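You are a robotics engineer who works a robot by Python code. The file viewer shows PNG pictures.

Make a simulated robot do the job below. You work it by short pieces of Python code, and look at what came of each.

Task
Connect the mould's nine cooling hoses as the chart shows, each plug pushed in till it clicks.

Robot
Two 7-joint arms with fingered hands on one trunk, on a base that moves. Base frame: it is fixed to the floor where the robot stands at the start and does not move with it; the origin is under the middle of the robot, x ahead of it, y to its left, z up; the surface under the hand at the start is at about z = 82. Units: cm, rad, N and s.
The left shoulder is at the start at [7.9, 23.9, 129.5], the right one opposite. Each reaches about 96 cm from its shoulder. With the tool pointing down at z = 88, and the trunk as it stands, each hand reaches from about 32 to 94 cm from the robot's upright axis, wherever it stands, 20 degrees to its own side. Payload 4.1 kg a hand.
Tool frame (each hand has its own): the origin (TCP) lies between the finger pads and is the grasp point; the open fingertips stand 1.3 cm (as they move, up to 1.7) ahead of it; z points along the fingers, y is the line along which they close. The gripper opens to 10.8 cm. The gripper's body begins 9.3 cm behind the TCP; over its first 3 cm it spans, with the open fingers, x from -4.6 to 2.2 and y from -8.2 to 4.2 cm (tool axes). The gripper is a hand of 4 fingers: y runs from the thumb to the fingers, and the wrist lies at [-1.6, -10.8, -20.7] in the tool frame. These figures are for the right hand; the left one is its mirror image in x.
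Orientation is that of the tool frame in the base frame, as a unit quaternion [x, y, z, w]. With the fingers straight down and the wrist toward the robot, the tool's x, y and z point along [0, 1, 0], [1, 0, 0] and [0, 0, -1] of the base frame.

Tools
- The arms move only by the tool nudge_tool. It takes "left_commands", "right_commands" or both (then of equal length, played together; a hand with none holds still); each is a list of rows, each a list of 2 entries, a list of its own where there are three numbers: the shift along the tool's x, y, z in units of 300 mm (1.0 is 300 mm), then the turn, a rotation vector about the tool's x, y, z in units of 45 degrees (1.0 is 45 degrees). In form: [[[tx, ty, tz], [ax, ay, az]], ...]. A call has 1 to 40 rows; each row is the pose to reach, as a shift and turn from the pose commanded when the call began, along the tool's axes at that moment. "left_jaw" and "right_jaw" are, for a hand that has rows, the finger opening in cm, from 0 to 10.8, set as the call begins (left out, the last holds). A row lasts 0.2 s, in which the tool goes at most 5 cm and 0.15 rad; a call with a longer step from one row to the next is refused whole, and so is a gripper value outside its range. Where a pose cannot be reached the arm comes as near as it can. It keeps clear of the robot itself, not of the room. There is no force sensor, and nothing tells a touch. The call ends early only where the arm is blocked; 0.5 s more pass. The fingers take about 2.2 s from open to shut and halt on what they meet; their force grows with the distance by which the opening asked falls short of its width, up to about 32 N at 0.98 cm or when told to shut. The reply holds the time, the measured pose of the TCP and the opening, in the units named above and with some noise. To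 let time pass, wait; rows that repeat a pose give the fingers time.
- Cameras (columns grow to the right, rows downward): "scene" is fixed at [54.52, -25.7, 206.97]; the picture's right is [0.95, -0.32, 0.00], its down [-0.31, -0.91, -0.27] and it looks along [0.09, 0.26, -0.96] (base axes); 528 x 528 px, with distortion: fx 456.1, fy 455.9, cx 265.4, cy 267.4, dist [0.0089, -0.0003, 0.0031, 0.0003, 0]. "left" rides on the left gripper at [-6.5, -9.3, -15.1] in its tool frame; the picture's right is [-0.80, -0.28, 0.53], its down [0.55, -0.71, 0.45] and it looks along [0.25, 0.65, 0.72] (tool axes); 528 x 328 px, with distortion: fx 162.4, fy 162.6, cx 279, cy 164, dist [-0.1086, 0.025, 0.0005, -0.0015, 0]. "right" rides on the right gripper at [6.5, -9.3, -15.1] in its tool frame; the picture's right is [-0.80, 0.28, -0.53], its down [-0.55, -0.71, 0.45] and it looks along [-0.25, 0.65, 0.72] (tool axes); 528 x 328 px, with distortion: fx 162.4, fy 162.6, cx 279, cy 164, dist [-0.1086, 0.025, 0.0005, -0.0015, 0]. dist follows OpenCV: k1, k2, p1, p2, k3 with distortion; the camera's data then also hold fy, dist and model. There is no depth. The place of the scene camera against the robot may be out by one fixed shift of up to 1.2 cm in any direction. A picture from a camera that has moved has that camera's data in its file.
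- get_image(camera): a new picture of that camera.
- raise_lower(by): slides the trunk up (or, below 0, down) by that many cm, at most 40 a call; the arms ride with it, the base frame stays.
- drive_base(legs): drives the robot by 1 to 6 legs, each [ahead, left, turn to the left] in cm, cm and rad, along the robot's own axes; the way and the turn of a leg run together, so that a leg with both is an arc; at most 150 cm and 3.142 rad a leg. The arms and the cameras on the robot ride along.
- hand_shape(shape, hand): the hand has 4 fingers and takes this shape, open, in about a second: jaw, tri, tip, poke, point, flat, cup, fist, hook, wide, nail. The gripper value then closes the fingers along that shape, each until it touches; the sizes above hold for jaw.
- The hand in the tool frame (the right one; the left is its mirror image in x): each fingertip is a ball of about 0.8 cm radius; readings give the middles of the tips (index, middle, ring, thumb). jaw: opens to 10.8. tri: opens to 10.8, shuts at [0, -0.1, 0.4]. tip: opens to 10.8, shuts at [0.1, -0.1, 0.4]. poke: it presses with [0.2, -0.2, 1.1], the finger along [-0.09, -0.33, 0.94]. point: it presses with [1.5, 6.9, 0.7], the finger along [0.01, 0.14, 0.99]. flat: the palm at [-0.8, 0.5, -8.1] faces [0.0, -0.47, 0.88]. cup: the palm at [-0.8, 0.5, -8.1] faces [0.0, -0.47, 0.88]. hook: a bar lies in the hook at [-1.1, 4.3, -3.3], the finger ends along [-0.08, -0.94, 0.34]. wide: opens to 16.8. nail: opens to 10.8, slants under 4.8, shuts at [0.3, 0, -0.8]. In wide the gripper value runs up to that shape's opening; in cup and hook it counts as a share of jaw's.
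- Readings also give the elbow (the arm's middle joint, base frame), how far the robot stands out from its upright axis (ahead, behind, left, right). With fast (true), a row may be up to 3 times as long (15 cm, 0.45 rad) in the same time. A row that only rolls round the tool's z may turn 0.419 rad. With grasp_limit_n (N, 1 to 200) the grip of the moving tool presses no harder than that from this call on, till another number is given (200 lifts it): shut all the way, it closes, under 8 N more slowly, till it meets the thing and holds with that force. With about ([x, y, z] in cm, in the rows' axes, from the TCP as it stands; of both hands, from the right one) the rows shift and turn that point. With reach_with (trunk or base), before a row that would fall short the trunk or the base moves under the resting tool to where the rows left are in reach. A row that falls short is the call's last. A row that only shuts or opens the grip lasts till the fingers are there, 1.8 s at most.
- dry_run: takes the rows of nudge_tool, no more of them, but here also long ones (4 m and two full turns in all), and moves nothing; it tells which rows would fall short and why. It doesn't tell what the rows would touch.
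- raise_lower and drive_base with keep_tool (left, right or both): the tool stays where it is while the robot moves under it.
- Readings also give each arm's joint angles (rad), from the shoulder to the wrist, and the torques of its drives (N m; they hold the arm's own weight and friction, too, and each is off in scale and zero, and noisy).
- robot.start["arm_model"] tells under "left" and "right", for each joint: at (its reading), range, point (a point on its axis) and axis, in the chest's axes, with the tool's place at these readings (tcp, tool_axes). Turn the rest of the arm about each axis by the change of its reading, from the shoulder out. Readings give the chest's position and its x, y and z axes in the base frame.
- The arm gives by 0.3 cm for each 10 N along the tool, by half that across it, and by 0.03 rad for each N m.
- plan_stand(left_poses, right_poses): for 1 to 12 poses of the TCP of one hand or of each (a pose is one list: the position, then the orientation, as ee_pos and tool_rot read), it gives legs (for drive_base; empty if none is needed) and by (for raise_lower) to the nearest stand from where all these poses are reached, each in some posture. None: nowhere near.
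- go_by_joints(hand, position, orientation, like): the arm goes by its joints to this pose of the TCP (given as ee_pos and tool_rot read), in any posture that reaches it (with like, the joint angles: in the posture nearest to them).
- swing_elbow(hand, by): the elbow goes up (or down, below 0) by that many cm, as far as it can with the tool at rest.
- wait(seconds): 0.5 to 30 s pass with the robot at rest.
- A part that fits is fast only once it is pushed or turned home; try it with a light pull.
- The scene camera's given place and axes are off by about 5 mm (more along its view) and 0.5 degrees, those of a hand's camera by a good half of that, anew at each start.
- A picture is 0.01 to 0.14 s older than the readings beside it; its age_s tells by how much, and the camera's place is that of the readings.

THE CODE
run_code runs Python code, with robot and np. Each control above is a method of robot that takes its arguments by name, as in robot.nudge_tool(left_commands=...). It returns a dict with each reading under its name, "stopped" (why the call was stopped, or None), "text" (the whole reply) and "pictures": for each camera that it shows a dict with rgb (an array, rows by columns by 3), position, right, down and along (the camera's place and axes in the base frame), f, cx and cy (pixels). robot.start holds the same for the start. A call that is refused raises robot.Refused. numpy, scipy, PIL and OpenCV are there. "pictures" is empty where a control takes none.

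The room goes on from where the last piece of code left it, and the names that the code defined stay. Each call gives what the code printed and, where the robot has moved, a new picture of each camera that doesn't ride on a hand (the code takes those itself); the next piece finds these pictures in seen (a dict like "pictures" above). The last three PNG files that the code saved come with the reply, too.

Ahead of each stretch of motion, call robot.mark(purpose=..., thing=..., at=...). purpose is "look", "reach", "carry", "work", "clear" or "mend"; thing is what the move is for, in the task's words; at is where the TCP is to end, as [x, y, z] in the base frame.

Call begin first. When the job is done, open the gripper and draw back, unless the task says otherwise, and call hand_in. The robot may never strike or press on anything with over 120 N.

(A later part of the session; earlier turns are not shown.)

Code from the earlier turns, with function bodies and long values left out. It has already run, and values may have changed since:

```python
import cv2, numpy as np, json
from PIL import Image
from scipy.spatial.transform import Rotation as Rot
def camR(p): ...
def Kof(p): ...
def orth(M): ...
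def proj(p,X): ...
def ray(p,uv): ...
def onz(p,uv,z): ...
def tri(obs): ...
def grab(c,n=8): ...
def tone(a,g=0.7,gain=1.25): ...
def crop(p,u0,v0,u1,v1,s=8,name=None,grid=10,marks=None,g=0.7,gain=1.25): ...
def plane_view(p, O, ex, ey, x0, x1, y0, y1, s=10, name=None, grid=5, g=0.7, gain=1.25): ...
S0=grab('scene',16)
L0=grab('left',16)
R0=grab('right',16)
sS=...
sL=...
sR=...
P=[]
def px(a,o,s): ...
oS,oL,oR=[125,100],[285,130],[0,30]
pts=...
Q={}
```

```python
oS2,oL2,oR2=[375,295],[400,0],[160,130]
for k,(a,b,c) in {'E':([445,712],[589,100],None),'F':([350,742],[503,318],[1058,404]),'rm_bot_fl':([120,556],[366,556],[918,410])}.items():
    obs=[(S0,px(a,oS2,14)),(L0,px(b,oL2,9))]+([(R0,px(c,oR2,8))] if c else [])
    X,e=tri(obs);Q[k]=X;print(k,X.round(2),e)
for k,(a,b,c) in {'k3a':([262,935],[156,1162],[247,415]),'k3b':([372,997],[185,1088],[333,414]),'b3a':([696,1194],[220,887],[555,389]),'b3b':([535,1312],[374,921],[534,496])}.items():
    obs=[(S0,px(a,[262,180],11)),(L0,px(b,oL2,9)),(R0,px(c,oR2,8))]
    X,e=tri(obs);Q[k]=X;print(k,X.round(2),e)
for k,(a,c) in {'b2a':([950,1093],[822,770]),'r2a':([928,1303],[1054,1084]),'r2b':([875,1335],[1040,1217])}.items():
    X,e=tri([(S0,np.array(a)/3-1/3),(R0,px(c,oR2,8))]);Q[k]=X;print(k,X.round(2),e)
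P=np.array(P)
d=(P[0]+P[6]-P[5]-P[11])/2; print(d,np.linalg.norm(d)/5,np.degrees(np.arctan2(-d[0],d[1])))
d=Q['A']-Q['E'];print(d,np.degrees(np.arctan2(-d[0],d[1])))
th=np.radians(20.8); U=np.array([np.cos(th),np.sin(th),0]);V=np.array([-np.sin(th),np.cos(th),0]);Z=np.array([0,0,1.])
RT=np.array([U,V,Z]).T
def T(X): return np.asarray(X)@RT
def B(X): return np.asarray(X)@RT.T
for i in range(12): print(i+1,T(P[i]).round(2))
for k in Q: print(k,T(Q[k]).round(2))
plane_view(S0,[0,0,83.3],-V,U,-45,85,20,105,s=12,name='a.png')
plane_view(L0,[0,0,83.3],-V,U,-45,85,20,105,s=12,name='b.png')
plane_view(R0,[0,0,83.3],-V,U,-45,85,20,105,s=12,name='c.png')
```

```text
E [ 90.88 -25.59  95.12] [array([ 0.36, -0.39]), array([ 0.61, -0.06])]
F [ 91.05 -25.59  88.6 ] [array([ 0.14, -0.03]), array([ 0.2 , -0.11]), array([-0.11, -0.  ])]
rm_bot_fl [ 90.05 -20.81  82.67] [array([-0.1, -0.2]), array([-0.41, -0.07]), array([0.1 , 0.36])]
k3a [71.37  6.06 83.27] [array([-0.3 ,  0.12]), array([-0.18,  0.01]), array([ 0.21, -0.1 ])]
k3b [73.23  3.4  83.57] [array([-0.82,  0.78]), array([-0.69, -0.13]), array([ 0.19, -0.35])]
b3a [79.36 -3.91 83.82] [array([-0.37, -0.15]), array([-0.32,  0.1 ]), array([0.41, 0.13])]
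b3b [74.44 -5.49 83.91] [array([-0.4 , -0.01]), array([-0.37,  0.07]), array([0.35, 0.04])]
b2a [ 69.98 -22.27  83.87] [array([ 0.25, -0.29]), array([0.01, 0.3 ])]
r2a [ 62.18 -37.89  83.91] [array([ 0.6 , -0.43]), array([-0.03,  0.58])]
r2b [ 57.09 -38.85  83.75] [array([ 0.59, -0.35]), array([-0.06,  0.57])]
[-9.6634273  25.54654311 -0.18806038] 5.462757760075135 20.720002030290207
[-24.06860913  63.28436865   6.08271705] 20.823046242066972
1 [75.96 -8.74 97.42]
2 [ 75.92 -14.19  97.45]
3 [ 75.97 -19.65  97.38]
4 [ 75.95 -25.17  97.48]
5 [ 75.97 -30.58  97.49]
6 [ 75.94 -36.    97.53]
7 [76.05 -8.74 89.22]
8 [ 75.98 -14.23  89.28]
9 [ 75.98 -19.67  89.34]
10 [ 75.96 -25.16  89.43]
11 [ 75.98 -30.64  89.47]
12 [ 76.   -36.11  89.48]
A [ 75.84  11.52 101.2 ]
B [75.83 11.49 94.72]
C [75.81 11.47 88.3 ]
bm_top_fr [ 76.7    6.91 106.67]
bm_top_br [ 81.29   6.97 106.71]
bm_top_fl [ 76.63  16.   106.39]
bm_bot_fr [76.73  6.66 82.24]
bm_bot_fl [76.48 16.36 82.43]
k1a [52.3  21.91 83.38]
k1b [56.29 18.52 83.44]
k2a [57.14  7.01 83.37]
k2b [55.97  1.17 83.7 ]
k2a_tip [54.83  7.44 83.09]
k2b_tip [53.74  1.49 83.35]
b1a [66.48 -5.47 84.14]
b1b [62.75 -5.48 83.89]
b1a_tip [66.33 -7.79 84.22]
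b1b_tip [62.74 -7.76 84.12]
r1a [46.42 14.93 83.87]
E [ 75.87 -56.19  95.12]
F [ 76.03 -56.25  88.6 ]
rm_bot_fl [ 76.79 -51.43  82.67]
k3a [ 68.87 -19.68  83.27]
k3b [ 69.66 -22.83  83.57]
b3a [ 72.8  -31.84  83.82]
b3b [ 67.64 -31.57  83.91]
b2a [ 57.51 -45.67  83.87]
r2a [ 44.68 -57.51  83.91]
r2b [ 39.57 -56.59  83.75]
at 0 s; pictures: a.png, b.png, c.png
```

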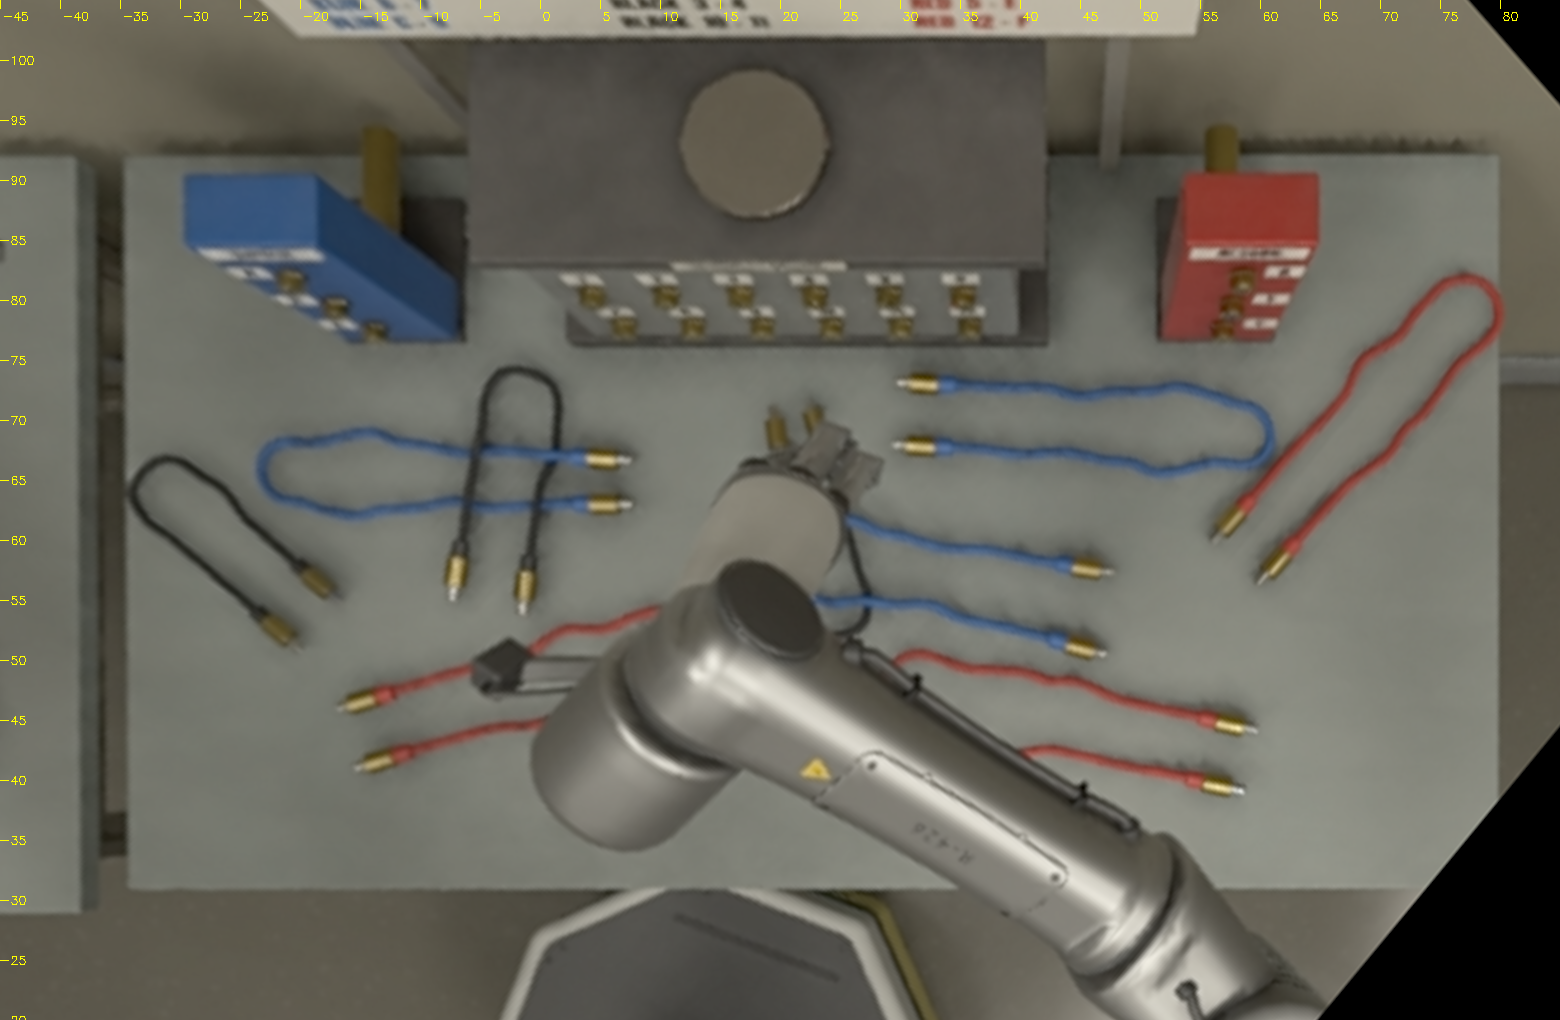

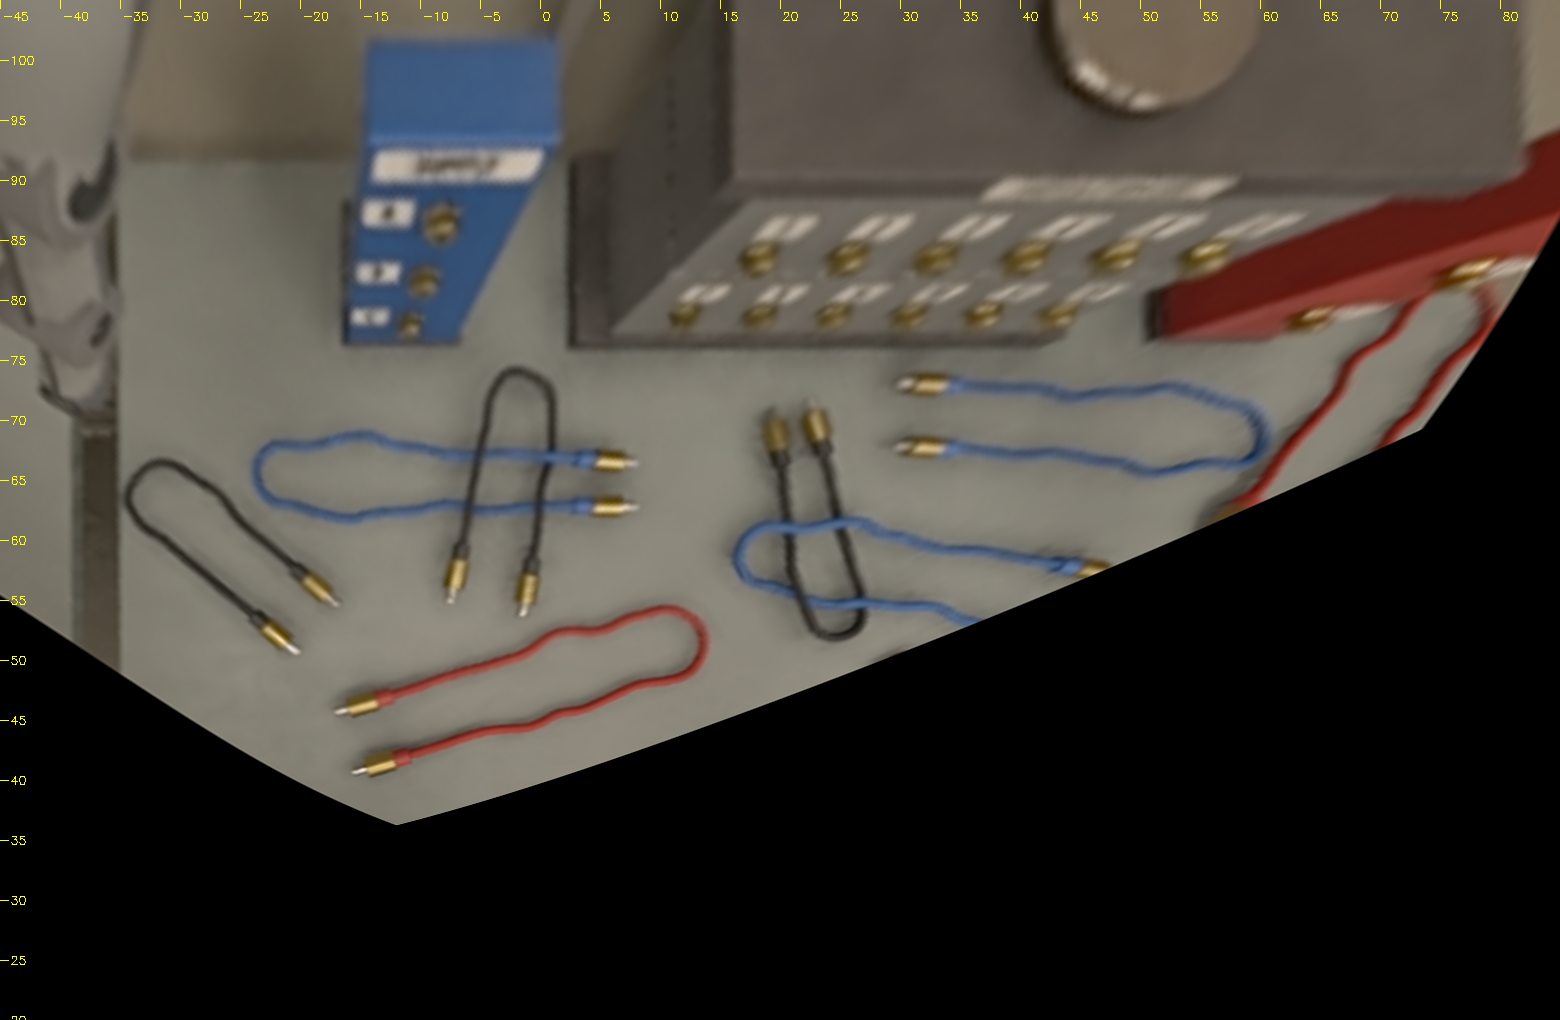

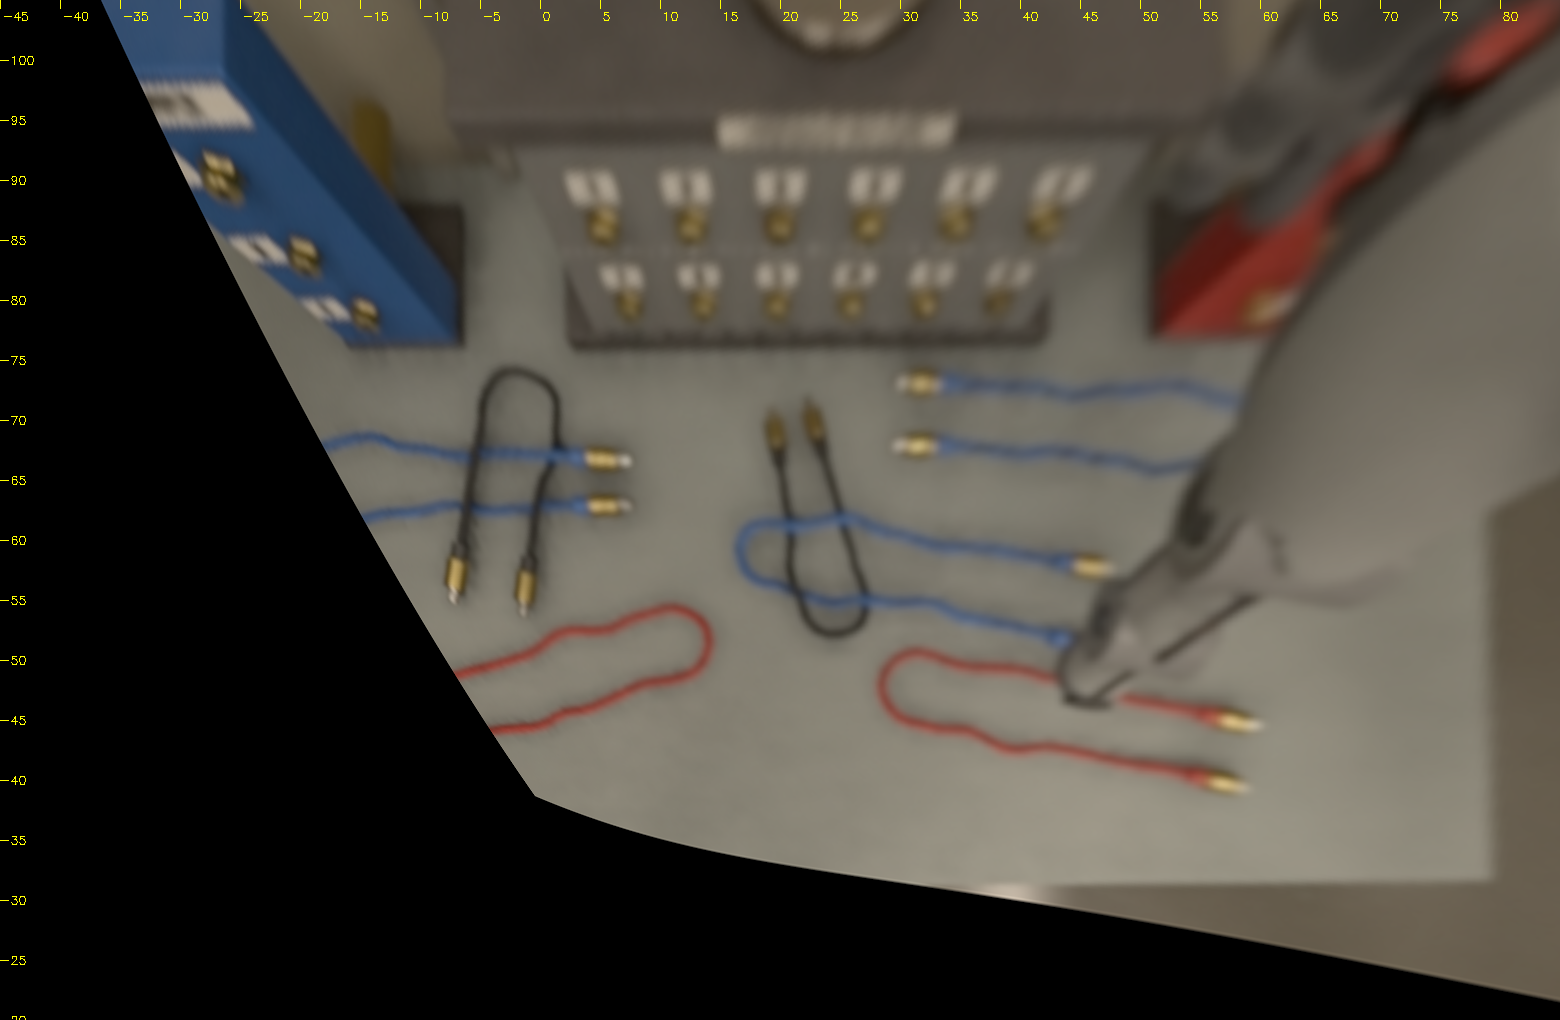

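```python
import time, os
print(os.cpu_count())
AM=robot.start['arm_model']
class Arm:
    def __init__(s,h):
        m=AM[h];s.h=h;s.at=np.array(m['at']);s.rng=np.array(m['range']);s.pt=np.array(m['point']);s.ax=np.array(m['axis']);s.ax/=np.linalg.norm(s.ax,axis=1,keepdims=True)
        s.tcp=np.array(m['tcp']);s.R=orth(np.array(m['tool_axes']).T)
        s.K=[np.array([[0,-a[2],a[1]],[a[2],0,-a[0]],[-a[1],a[0],0]]) for a in s.ax]; s.K2=[k@k for k in s.K]
    def fk(s,q):
        R=np.eye(3);t=np.zeros(3);pts=[];axs=[]
        for i in range(7):
            pts.append(R@s.pt[i]+t);axs.append(R@s.ax[i])
            a=q[i]-s.at[i];Ri=np.eye(3)+np.sin(a)*s.K[i]+(1-np.cos(a))*s.K2[i]
            t=R@(s.pt[i]-Ri@s.pt[i])+t;R=R@Ri
        return R@s.tcp+t,R@s.R,np.array(pts),np.array(axs)
    def ik(s,p,R,q0,it=60,center=0.0,marg=0.03):
        q=np.array(q0,float);mid=s.rng.mean(1);half=(s.rng[:,1]-s.rng[:,0])/2
        for k in range(it):
            x,Rx,pts,axs=s.fk(q)
            E=R@Rx.T; w=cv2.Rodrigues(E)[0].ravel()
            e=np.r_[(p-x)/30,w]
            J=np.r_[np.cross(axs,x-pts).T/30,axs.T]
            n=np.linalg.norm(e)
            if n<1e-4 and (center==0 or k>it-10): break
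            Jp=J.T@np.linalg.inv(J@J.T+1e-4*np.eye(6)+0.02*n*np.eye(6))
            dq=Jp@e
            if center and k<it-10:
                g=-((q-mid)/half)**5/half
                dq+=center*(np.eye(7)-np.linalg.pinv(J)@J)@g
            m=np.abs(dq).max()
            if m>0.4:dq*=0.4/m
            q=np.clip(q+dq,s.rng[:,0]+marg,s.rng[:,1]-marg)
        return q,n
    def margin(s,q): return np.minimum(q-s.rng[:,0],s.rng[:,1]-q).min()
ARM={h:Arm(h) for h in ['left','right']}
def Rgrasp(h,psi,th,roll=0):
    # base-frame tool rotation for plug heading psi (deg, table frame), tilt th, roll about the plug axis
    psi,th=np.radians([psi,th]);d=U*np.cos(psi)+V*np.sin(psi)
    z=d*np.sin(th)-Z*np.cos(th);i=d*np.cos(th)+Z*np.sin(th)
    x=i if h=='right' else -i
    return Rot.from_rotvec(d*np.radians(roll)).as_matrix()@np.array([x,np.cross(z,x),z]).T
def chest_of(u,v,hd,dz=0):
    Rc=Rot.from_euler('z',np.radians(hd)+th).as_matrix()
    return B([u,v,0])+Rc@[0.55,0.2,0]+[0,0,129.4+dz],Rc
rng=np.random.default_rng(0)
def best_ik(h,p,R,ch,n=8,q0=None):
    c,Rc=ch;A=ARM[h];out=[]
    for k in range(n):
        qs=A.at if k==0 else rng.uniform(A.rng[:,0],A.rng[:,1])*0.7+0.3*A.rng.mean(1)
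        if k==0 and q0 is not None: qs=q0
        q,e=A.ik(Rc.T@(p-c),Rc.T@R,qs,center=0.3)
        if e<2e-3: out.append((A.margin(q),q))
    out.sort(key=lambda a:-a[0]);return out
for stand in [(0,0,-20.8),(0,-22.4,0)]:
  ch=chest_of(*stand);print('stand',stand)
  for h in ['left','right']:
    for nm,pt,psi in [('C',[74,11.5,88.5],0),('A',[74,11.5,101.5],0),('7',[74,-8.7,89.4],0),('9',[74,-19.7,89.4],0),('12',[74,-36,89.4],0),('F',[74,-56.2,88.5],0),('b1',[66,-5.5,83.3],-90),('b2',[57,-45,83.3],-100),('b3',[72,-32,83.3],88),('k1',[52,22,83.3],-133),('k2',[57,7,83.3],172),('k3',[69,-20,83.3],8),('r1',[44,14,83.3],105),('r2',[42,-57,83.3],-100),('r3',[60,-59,83.3],142)]:
        o=best_ik(h,B(pt),Rgrasp(h,psi,32),ch,n=6)
        print(h,nm,len(o),(round(o[0][0],2),o[0][1].round(2)) if o else None)
```

```text
2
stand (0, 0, -20.8)
left C 4 (np.float64(0.35), array([ 0.41, -0.01, -0.01,  1.42, -0.8 , -1.65,  2.11]))
left A 4 (np.float64(0.41), array([ 1.57,  0.98, -1.86,  1.6 , -2.02,  1.6 , -0.  ]))
left 7 5 (np.float64(0.22), array([ 0.71, -0.15, -0.23,  0.97, -0.72, -1.78,  2.48]))
left 9 3 (np.float64(0.17), array([ 1.07, -0.2 , -0.63,  0.42, -0.17, -1.71,  2.83]))
left 12 0 None
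left F 0 None
left b1 6 (np.float64(0.73), array([ 0.45,  0.82, -1.03,  1.78,  0.08, -0.8 ,  1.9 ]))
left b2 4 (np.float64(0.41), array([ 1.36,  0.01, -1.72,  0.81, -2.44,  0.59, -1.03]))
left b3 0 None
left k1 5 (np.float64(0.82), array([ 0.11,  1.43, -1.03,  1.7 , -0.28,  0.42,  1.85]))
left k2 4 (np.float64(0.73), array([ 0.7 ,  0.94, -0.94,  1.44,  2.02, -1.28, -0.82]))
left k3 2 (np.float64(0.08), array([ 1.12, -0.32,  0.5 ,  0.39,  1.92,  1.63, -0.46]))
left r1 6 (np.float64(0.51), array([ 0.98,  0.94, -1.53,  1.87,  1.9 , -1.49, -1.3 ]))
left r2 0 None
left r3 0 None
right C 0 None
right A 0 None
right 7 1 (np.float64(0.05), array([ 1.21, -0.35, -1.44,  0.5 ,  0.43, -1.43,  2.73]))
right 9 2 (np.float64(0.37), array([ 1.47, -0.03, -1.75,  0.64, -2.2 ,  1.26, -0.5 ]))
right 12 4 (np.float64(0.67), array([ 1.45,  0.27, -1.83,  0.79, -2.19,  1.09, -0.54]))
right F 6 (np.float64(0.47), array([ 0.92,  0.07, -0.05,  0.55, -0.51, -0.91,  1.88]))
right b1 0 None
right b2 0 None
right b3 4 (np.float64(0.82), array([ 1.12,  0.43, -1.38,  0.85,  1.93, -0.43,  0.11]))
right k1 0 None
right k2 0 None
right k3 5 (np.float64(0.47), array([ 1.4 ,  0.07, -1.84,  0.92, -2.33,  1.21, -0.34]))
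right r1 4 (np.float64(0.46), array([ 0.59,  0.06, -1.42,  1.68,  0.2 , -0.9 ,  1.32]))
right r2 5 (np.float64(0.34), array([ 1.26,  0.63, -1.89,  1.22,  1.67, -1.67, -2.3 ]))
right r3 0 None
stand (0, -22.4, 0)
left C 4 (np.float64(0.6), array([ 1.38,  0.76, -1.89,  1.26, -2.26,  1.22, -0.22]))
left A 6 (np.float64(0.63), array([ 1.53,  0.94, -1.76,  1.45, -2.19,  1.38, -0.36]))
left 7 5 (np.float64(0.34), array([ 0.65, -0.04, -0.48,  1.13, -0.53, -1.67,  2.31]))
left 9 6 (np.float64(0.51), array([ 1.47,  0.11, -1.8 ,  0.79, -2.09,  1.47, -0.23]))
left 12 0 None
left F 0 None
left b1 6 (np.float64(0.9), array([ 0.99,  0.94, -1.51,  1.36, -1.96,  0.18, -2.07]))
left b2 5 (np.float64(0.5), array([ 0.71,  0.1 , -1.23,  1.41,  0.15, -0.85,  1.57]))
left b3 0 None
left k1 5 (np.float64(0.88), array([ 0.52,  1.14, -1.1 ,  0.95, -0.58,  1.13,  1.88]))
left k2 4 (np.float64(0.34), array([ 0.95,  0.67, -1.06,  0.85,  2.  , -1.67, -1.28]))
left k3 6 (np.float64(0.42), array([ 1.37,  0.02, -1.83,  0.72, -2.08,  1.52, -0.07]))
left r1 3 (np.float64(0.42), array([ 1.16,  0.88, -1.76,  1.68,  1.85, -1.59, -1.73]))
left r2 5 (np.float64(0.28), array([ 0.76, -0.13, -1.55,  1.39, -0.03, -1.04,  2.  ]))
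left r3 0 None
right C 0 None
right A 0 None
right 7 0 None
right 9 5 (np.float64(0.35), array([ 1.46, -0.05, -1.77,  0.56, -2.09,  1.47, -0.31]))
right 12 6 (np.float64(0.61), array([ 1.51,  0.35, -1.95,  1.07, -2.04,  1.36, -0.13]))
right F 6 (np.float64(0.57), array([ 1.36,  0.77, -1.83,  1.26, -2.29,  1.24, -0.24]))
right b1 0 None
right b2 2 (np.float64(0.25), array([ 1.27,  0.38, -1.76,  1.  ,  1.95, -1.76, -1.96]))
right b3 5 (np.float64(1.08), array([ 0.83,  0.7 , -1.32,  1.43,  0.43, -0.46,  1.66]))
right k1 0 None
right k2 0 None
right k3 6 (np.float64(0.41), array([ 1.41,  0.01, -1.87,  0.84, -2.16,  1.41, -0.14]))
right r1 6 (np.float64(0.25), array([ 0.8 , -0.15, -1.52,  1.3 ,  0.05, -0.92,  1.89]))
right r2 3 (np.float64(0.47), array([ 1.2 ,  0.87, -1.84,  1.79,  1.82, -1.54, -1.69]))
right r3 4 (np.float64(0.6), array([ 0.62,  0.81, -0.49,  1.03,  1.81, -1.41, -0.76]))
at 0 s; pictures: none, as the robot has not moved
```

```python
t0=time.time()
tests=[('C',[73,11.5,88.5],0),('A',[73,11.5,101.5],0),('7',[73,-8.7,89.4],0),('9',[73,-19.7,89.4],0),('11',[73,-30.6,89.4],0),('12',[73,-36,89.4],0),('F',[73,-56.2,88.5],0),('b1',[66,-5.5,83.3],-90),('b2',[57,-45,83.3],-100),('b3',[72,-32,83.3],88),('k1',[52,22,83.3],-133),('k2',[57,7,83.3],172),('k3',[69,-20,83.3],8),('r1',[44,14,83.3],105),('r2',[42,-57,83.3],-100),('r3',[60,-59,83.3],142)]
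for stand in [(6,-22.4,0,-12),(6,-22.4,0,-24),(6,-32,0,-12)]:
  ch=chest_of(*stand);print('stand',stand)
  for h in ['left','right']:
    s=''
    for nm,pt,psi in tests:
        o=best_ik(h,B(pt),Rgrasp(h,psi,32),ch,n=6)
        s+=f" {nm}:{o[0][0]:.2f}" if o else f" {nm}:--"
    print(h,s)
print(time.time()-t0)
crop(S0,0,260,220,528,s=4,name='a.png',grid=20)
r=robot.dry_run(left_commands=[[[0,0,0.3],[0,0,0]]]);print(r['text'],r.keys())
```

```text
stand (6, -22.4, 0, -12)
left  C:0.40 A:0.52 7:0.15 9:0.28 11:0.40 12:0.26 F:-- b1:0.71 b2:0.66 b3:-- k1:1.00 k2:0.55 k3:0.46 r1:0.42 r2:0.26 r3:--
right  C:-- A:-- 7:0.26 9:0.45 11:0.52 12:0.48 F:0.49 b1:-- b2:0.32 b3:0.65 k1:-- k2:0.37 k3:0.48 r1:0.29 r2:0.31 r3:0.94
stand (6, -22.4, 0, -24)
left  C:0.49 A:0.37 7:0.16 9:0.44 11:-- 12:-- F:-- b1:0.29 b2:0.55 b3:-- k1:0.84 k2:0.48 k3:-- r1:0.30 r2:0.38 r3:--
right  C:-- A:-- 7:0.30 9:0.43 11:0.45 12:0.45 F:0.51 b1:-- b2:0.23 b3:0.77 k1:-- k2:0.49 k3:0.49 r1:0.39 r2:0.31 r3:0.57
stand (6, -32, 0, -12)
left  C:0.42 A:0.29 7:0.23 9:0.14 11:0.04 12:-- F:-- b1:0.49 b2:0.49 b3:-- k1:0.76 k2:0.33 k3:0.43 r1:0.42 r2:0.44 r3:--
right  C:-- A:-- 7:-- 9:0.30 11:0.44 12:0.53 F:0.47 b1:-- b2:0.30 b3:0.67 k1:-- k2:-- k3:0.33 r1:0.06 r2:0.35 r3:0.82
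8.34471583366394
every row is in reach
left fingertips at the last pose, as now bent (base frame): [[59.8, 41.7, 112.9], [59.7, 43.6, 112.9], [59.8, 45.4, 113.3], [47.5, 43.3, 113.1]] dict_keys(['stopped', 'text', 'every row is in reach', 'left fingertips at the last pose, as now bent (base frame)', 'pictures'])
at 0 s; pictures: scene, a.png
```

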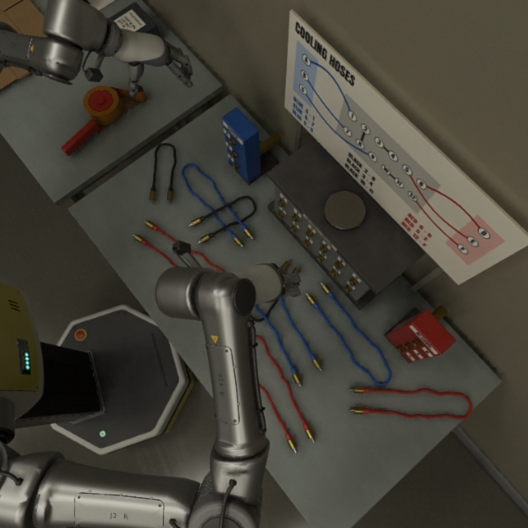

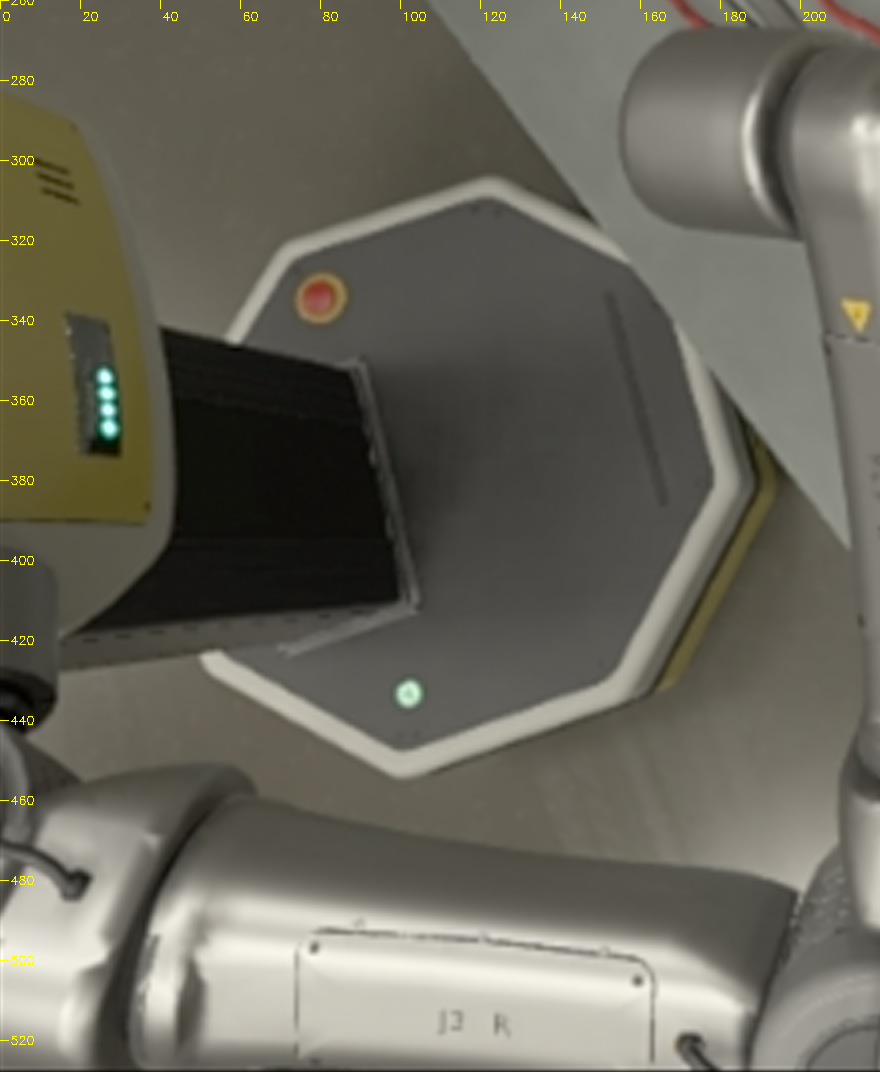

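```python
LAST={}
def keep(r):
    LAST.clear();LAST.update(r);return r
def readings(n=6,cam='right'):
    return [robot.get_image(camera=cam) for i in range(n)]
r=robot.get_image(camera='left');print(r['text']);print(r.keys())
tgt=B([2,-22.4,0])[:2]; dth=th-0.002
leg=Rot.from_euler('z',-dth/2-0.002).as_matrix()[:2,:2]@tgt/(np.sin(dth/2)/(dth/2))
print(leg)
robot.mark(purpose='reach',thing='plug of the black hose in front of the mould',at=[73.2,3.4,84.0])
r=keep(robot.drive_base(legs=[[float(leg[0]),float(leg[1]),float(dth)]]));print(r['stopped'],r['robot x, y, heading'])
L1=grab('left',12);R1=grab('right',12)
r=keep(robot.raise_lower(by=-10));print(r['text'])
S2=grab('scene',12);L2=grab('left',12);R2=grab('right',12)
crop(L2,200,0,528,328,s=4,name='a.png',grid=20);crop(R2,0,0,340,328,s=4,name='b.png',grid=20)
```

```text
taken
dict_keys(['stopped', 'text', 'taken', 'pictures'])
[  6.02174809 -21.79513707]
None [9.48, -20.02, 0.366]
time_s: 4.0
left_ee_pos: [44.89, 39.1, 112.28]
left_tool_rot: [0.568, 0.823, -0.001, 0.0]
left_gripper_width: 10.77
left_shape: jaw
left_fingertips: [[-0.8, 6.07, 0.44], [1.04, 6.08, 0.4], [2.74, 6.16, 0.01], [0.66, -6.08, 0.16]]
left_joint angles: [0.422, 1.415, 0.044, 2.264, 1.285, -1.548, 0.791]
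left_joint torques: [11.9, 17.67, 8.57, -0.2, -1.34, 0.69, 0.12]
left_elbow: [4.77, 43.42, 116.31]
right_ee_pos: [68.25, -5.49, 112.11]
right_tool_rot: [0.568, 0.823, -0.001, 0.001]
right_gripper_width: 10.75
right_shape: jaw
right_fingertips: [[0.85, 6.11, 0.5], [-0.99, 6.19, 0.52], [-2.75, 6.26, -0.04], [-0.76, -6.11, 0.2]]
right_joint angles: [1.386, 0.792, -0.756, 1.852, -2.1, 1.801, -2.016]
right_joint torques: [20.25, 5.23, 8.37, -0.34, -0.2, -0.48, 0.0]
right_elbow: [64.86, -42.0, 121.89]
trunk travel left (down, up): [-70.0, 24.0]
robot x, y, heading: [9.48, -20.01, 0.366]
stands out: [68.0, 28.9, 68.9, 47.6]
chest position: [10.16, -19.65, 119.32]
chest axes: [[0.9347, 0.3554, -0.0037], [-0.3554, 0.9347, -0.0012], [0.003, 0.0024, 1.0]]
at 4 s; pictures: scene, a.png, b.png
```

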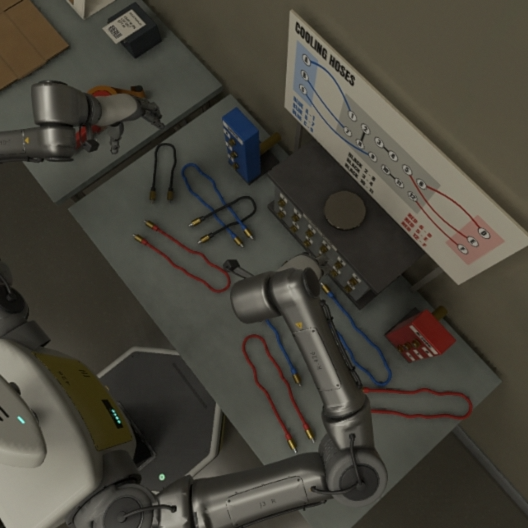

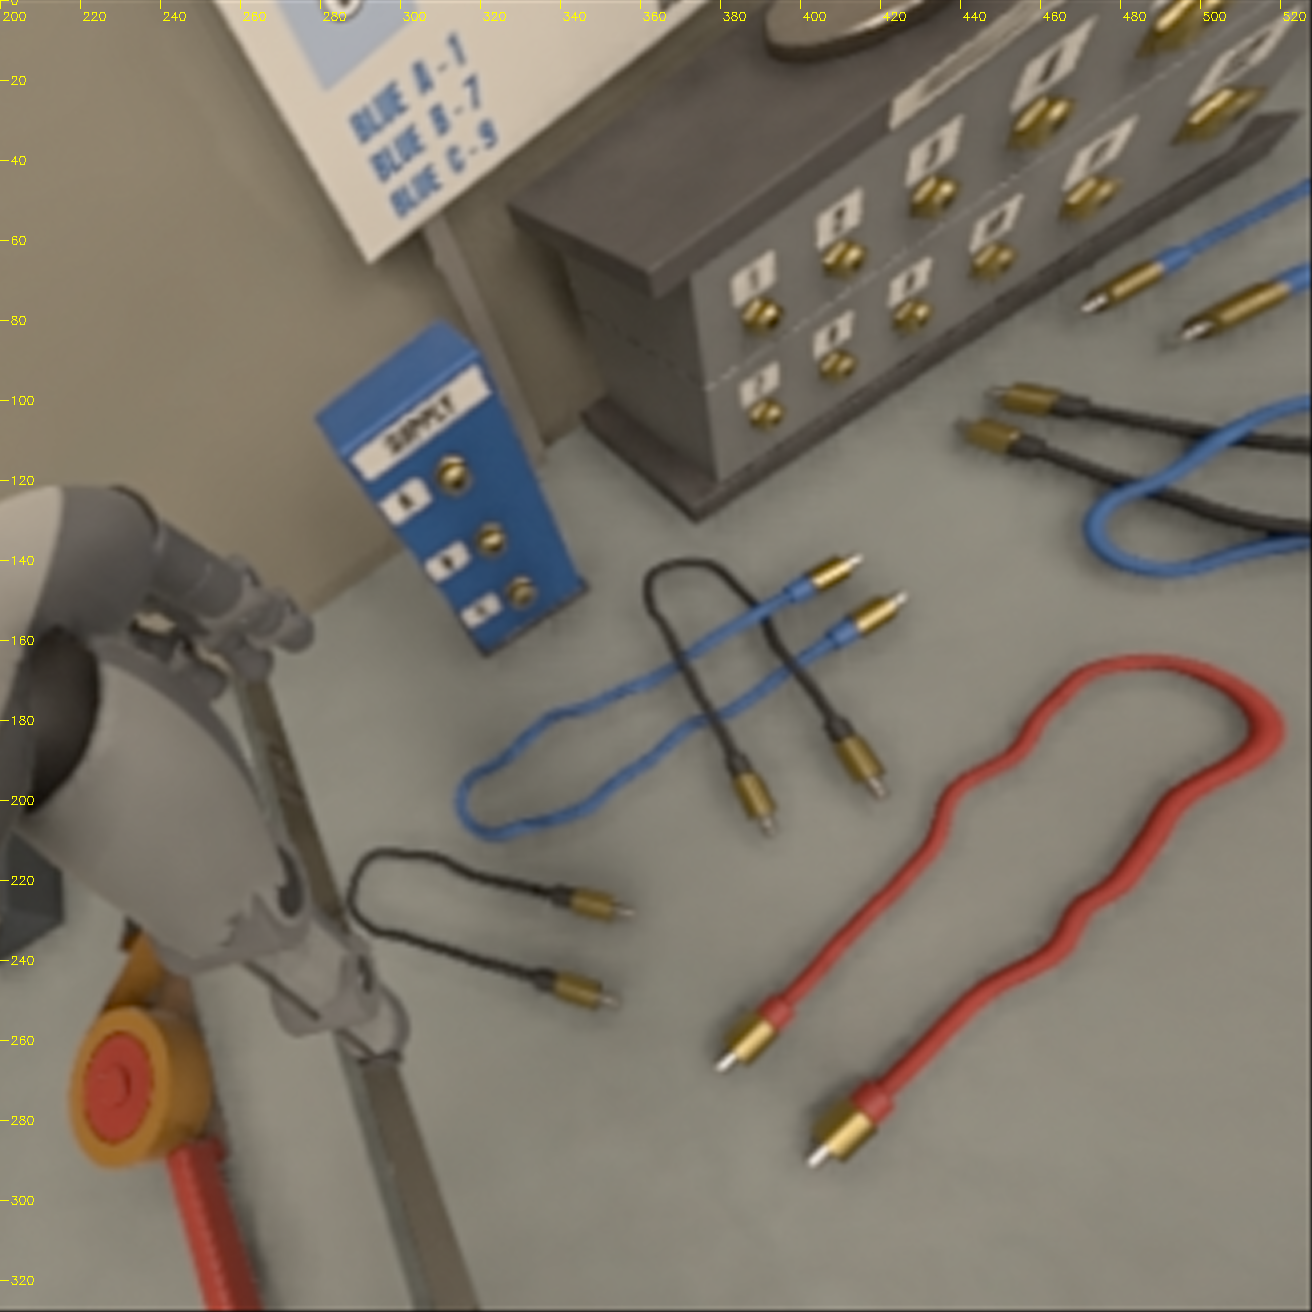

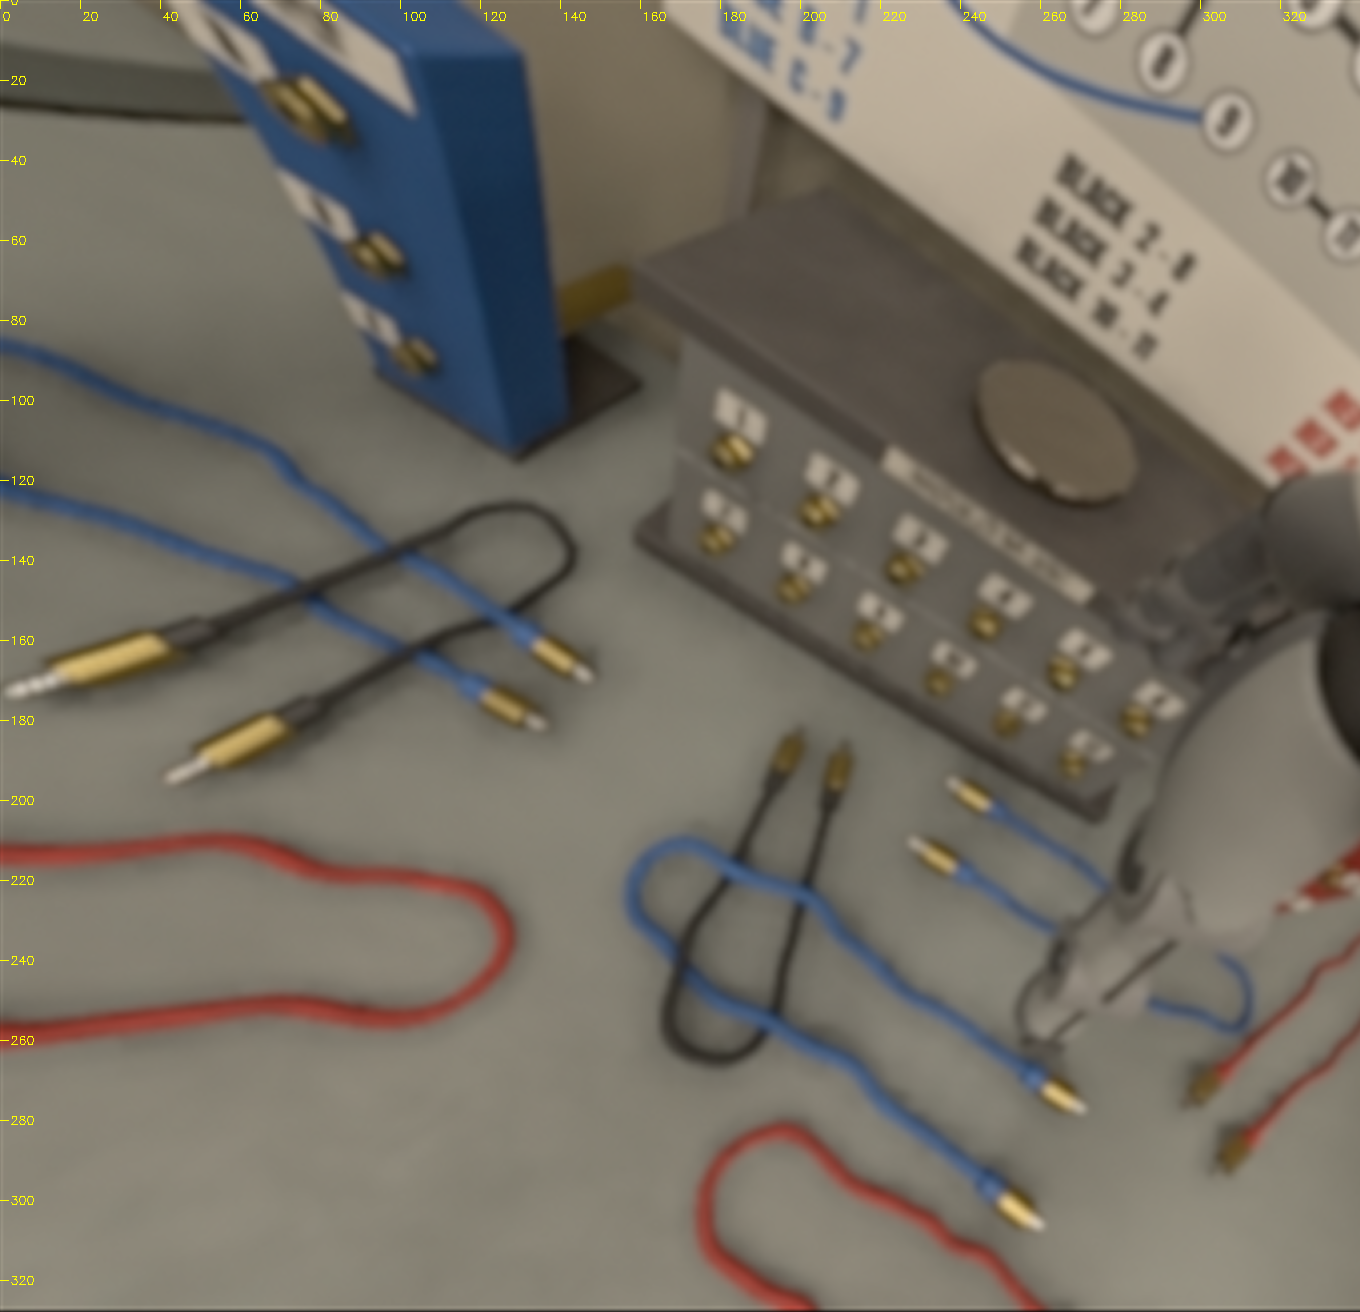

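```python
ims=[plane_view(p,B([76.7,0,0]),-V,Z,-20,65,81,108,s=18,grid=5) for p in [L2,R2,S2]]
Image.fromarray(np.vstack(ims)).save('a.png')
def campose(p): return orth(camR(p)).T,np.array(p['position'])
def eepose(r,h): return Rot.from_quat(r[h+'_tool_rot']).as_matrix(),np.array(r[h+'_ee_pos'])
for h,p,p0 in [('left',L2,L0),('right',R2,R0)]:
    for pp,rr in [(p,LAST),(p0,robot.start)]:
        Rt,t=eepose(rr,h);Rc,c=campose(pp)
        print(h,(Rt.T@(c-t)).round(3),(Rt.T@Rc).T.round(4).tolist())
ps=[robot.get_image(camera='left')['pictures']['left'] for i in range(6)]
print([p['position'] for p in ps],[p['along'] for p in ps])
```

```text
left [ -6.374  -9.207 -15.248] [[-0.7973, -0.283, 0.5332], [0.5493, -0.7063, 0.4465], [0.2502, 0.6489, 0.7186]]
left [ -6.35   -9.453 -15.083] [[-0.7984, -0.2821, 0.5319], [0.5485, -0.7052, 0.4493], [0.2483, 0.6505, 0.7178]]
right [  6.479  -9.331 -15.213] [[-0.7989, 0.2846, -0.5299], [-0.5488, -0.7056, 0.4483], [-0.2463, 0.6489, 0.7199]]
right [  6.516  -9.281 -15.106] [[-0.7973, 0.2856, -0.5317], [-0.5508, -0.7046, 0.4474], [-0.2469, 0.6495, 0.7191]]
[array([ 38.56,  29.9 , 127.55]), array([ 38.56,  29.9 , 127.55]), array([ 38.56,  29.9 , 127.55]), array([ 38.56,  29.9 , 127.55]), array([ 38.56,  29.9 , 127.55]), array([ 38.56,  29.9 , 127.55])] [array([ 0.5171,  0.4629, -0.7199]), array([ 0.5171,  0.4629, -0.7199]), array([ 0.5171,  0.4629, -0.7199]), array([ 0.5171,  0.4629, -0.7199]), array([ 0.5171,  0.4629, -0.7199]), array([ 0.5171,  0.4629, -0.7199])]
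at 4 s; pictures: a.png
```

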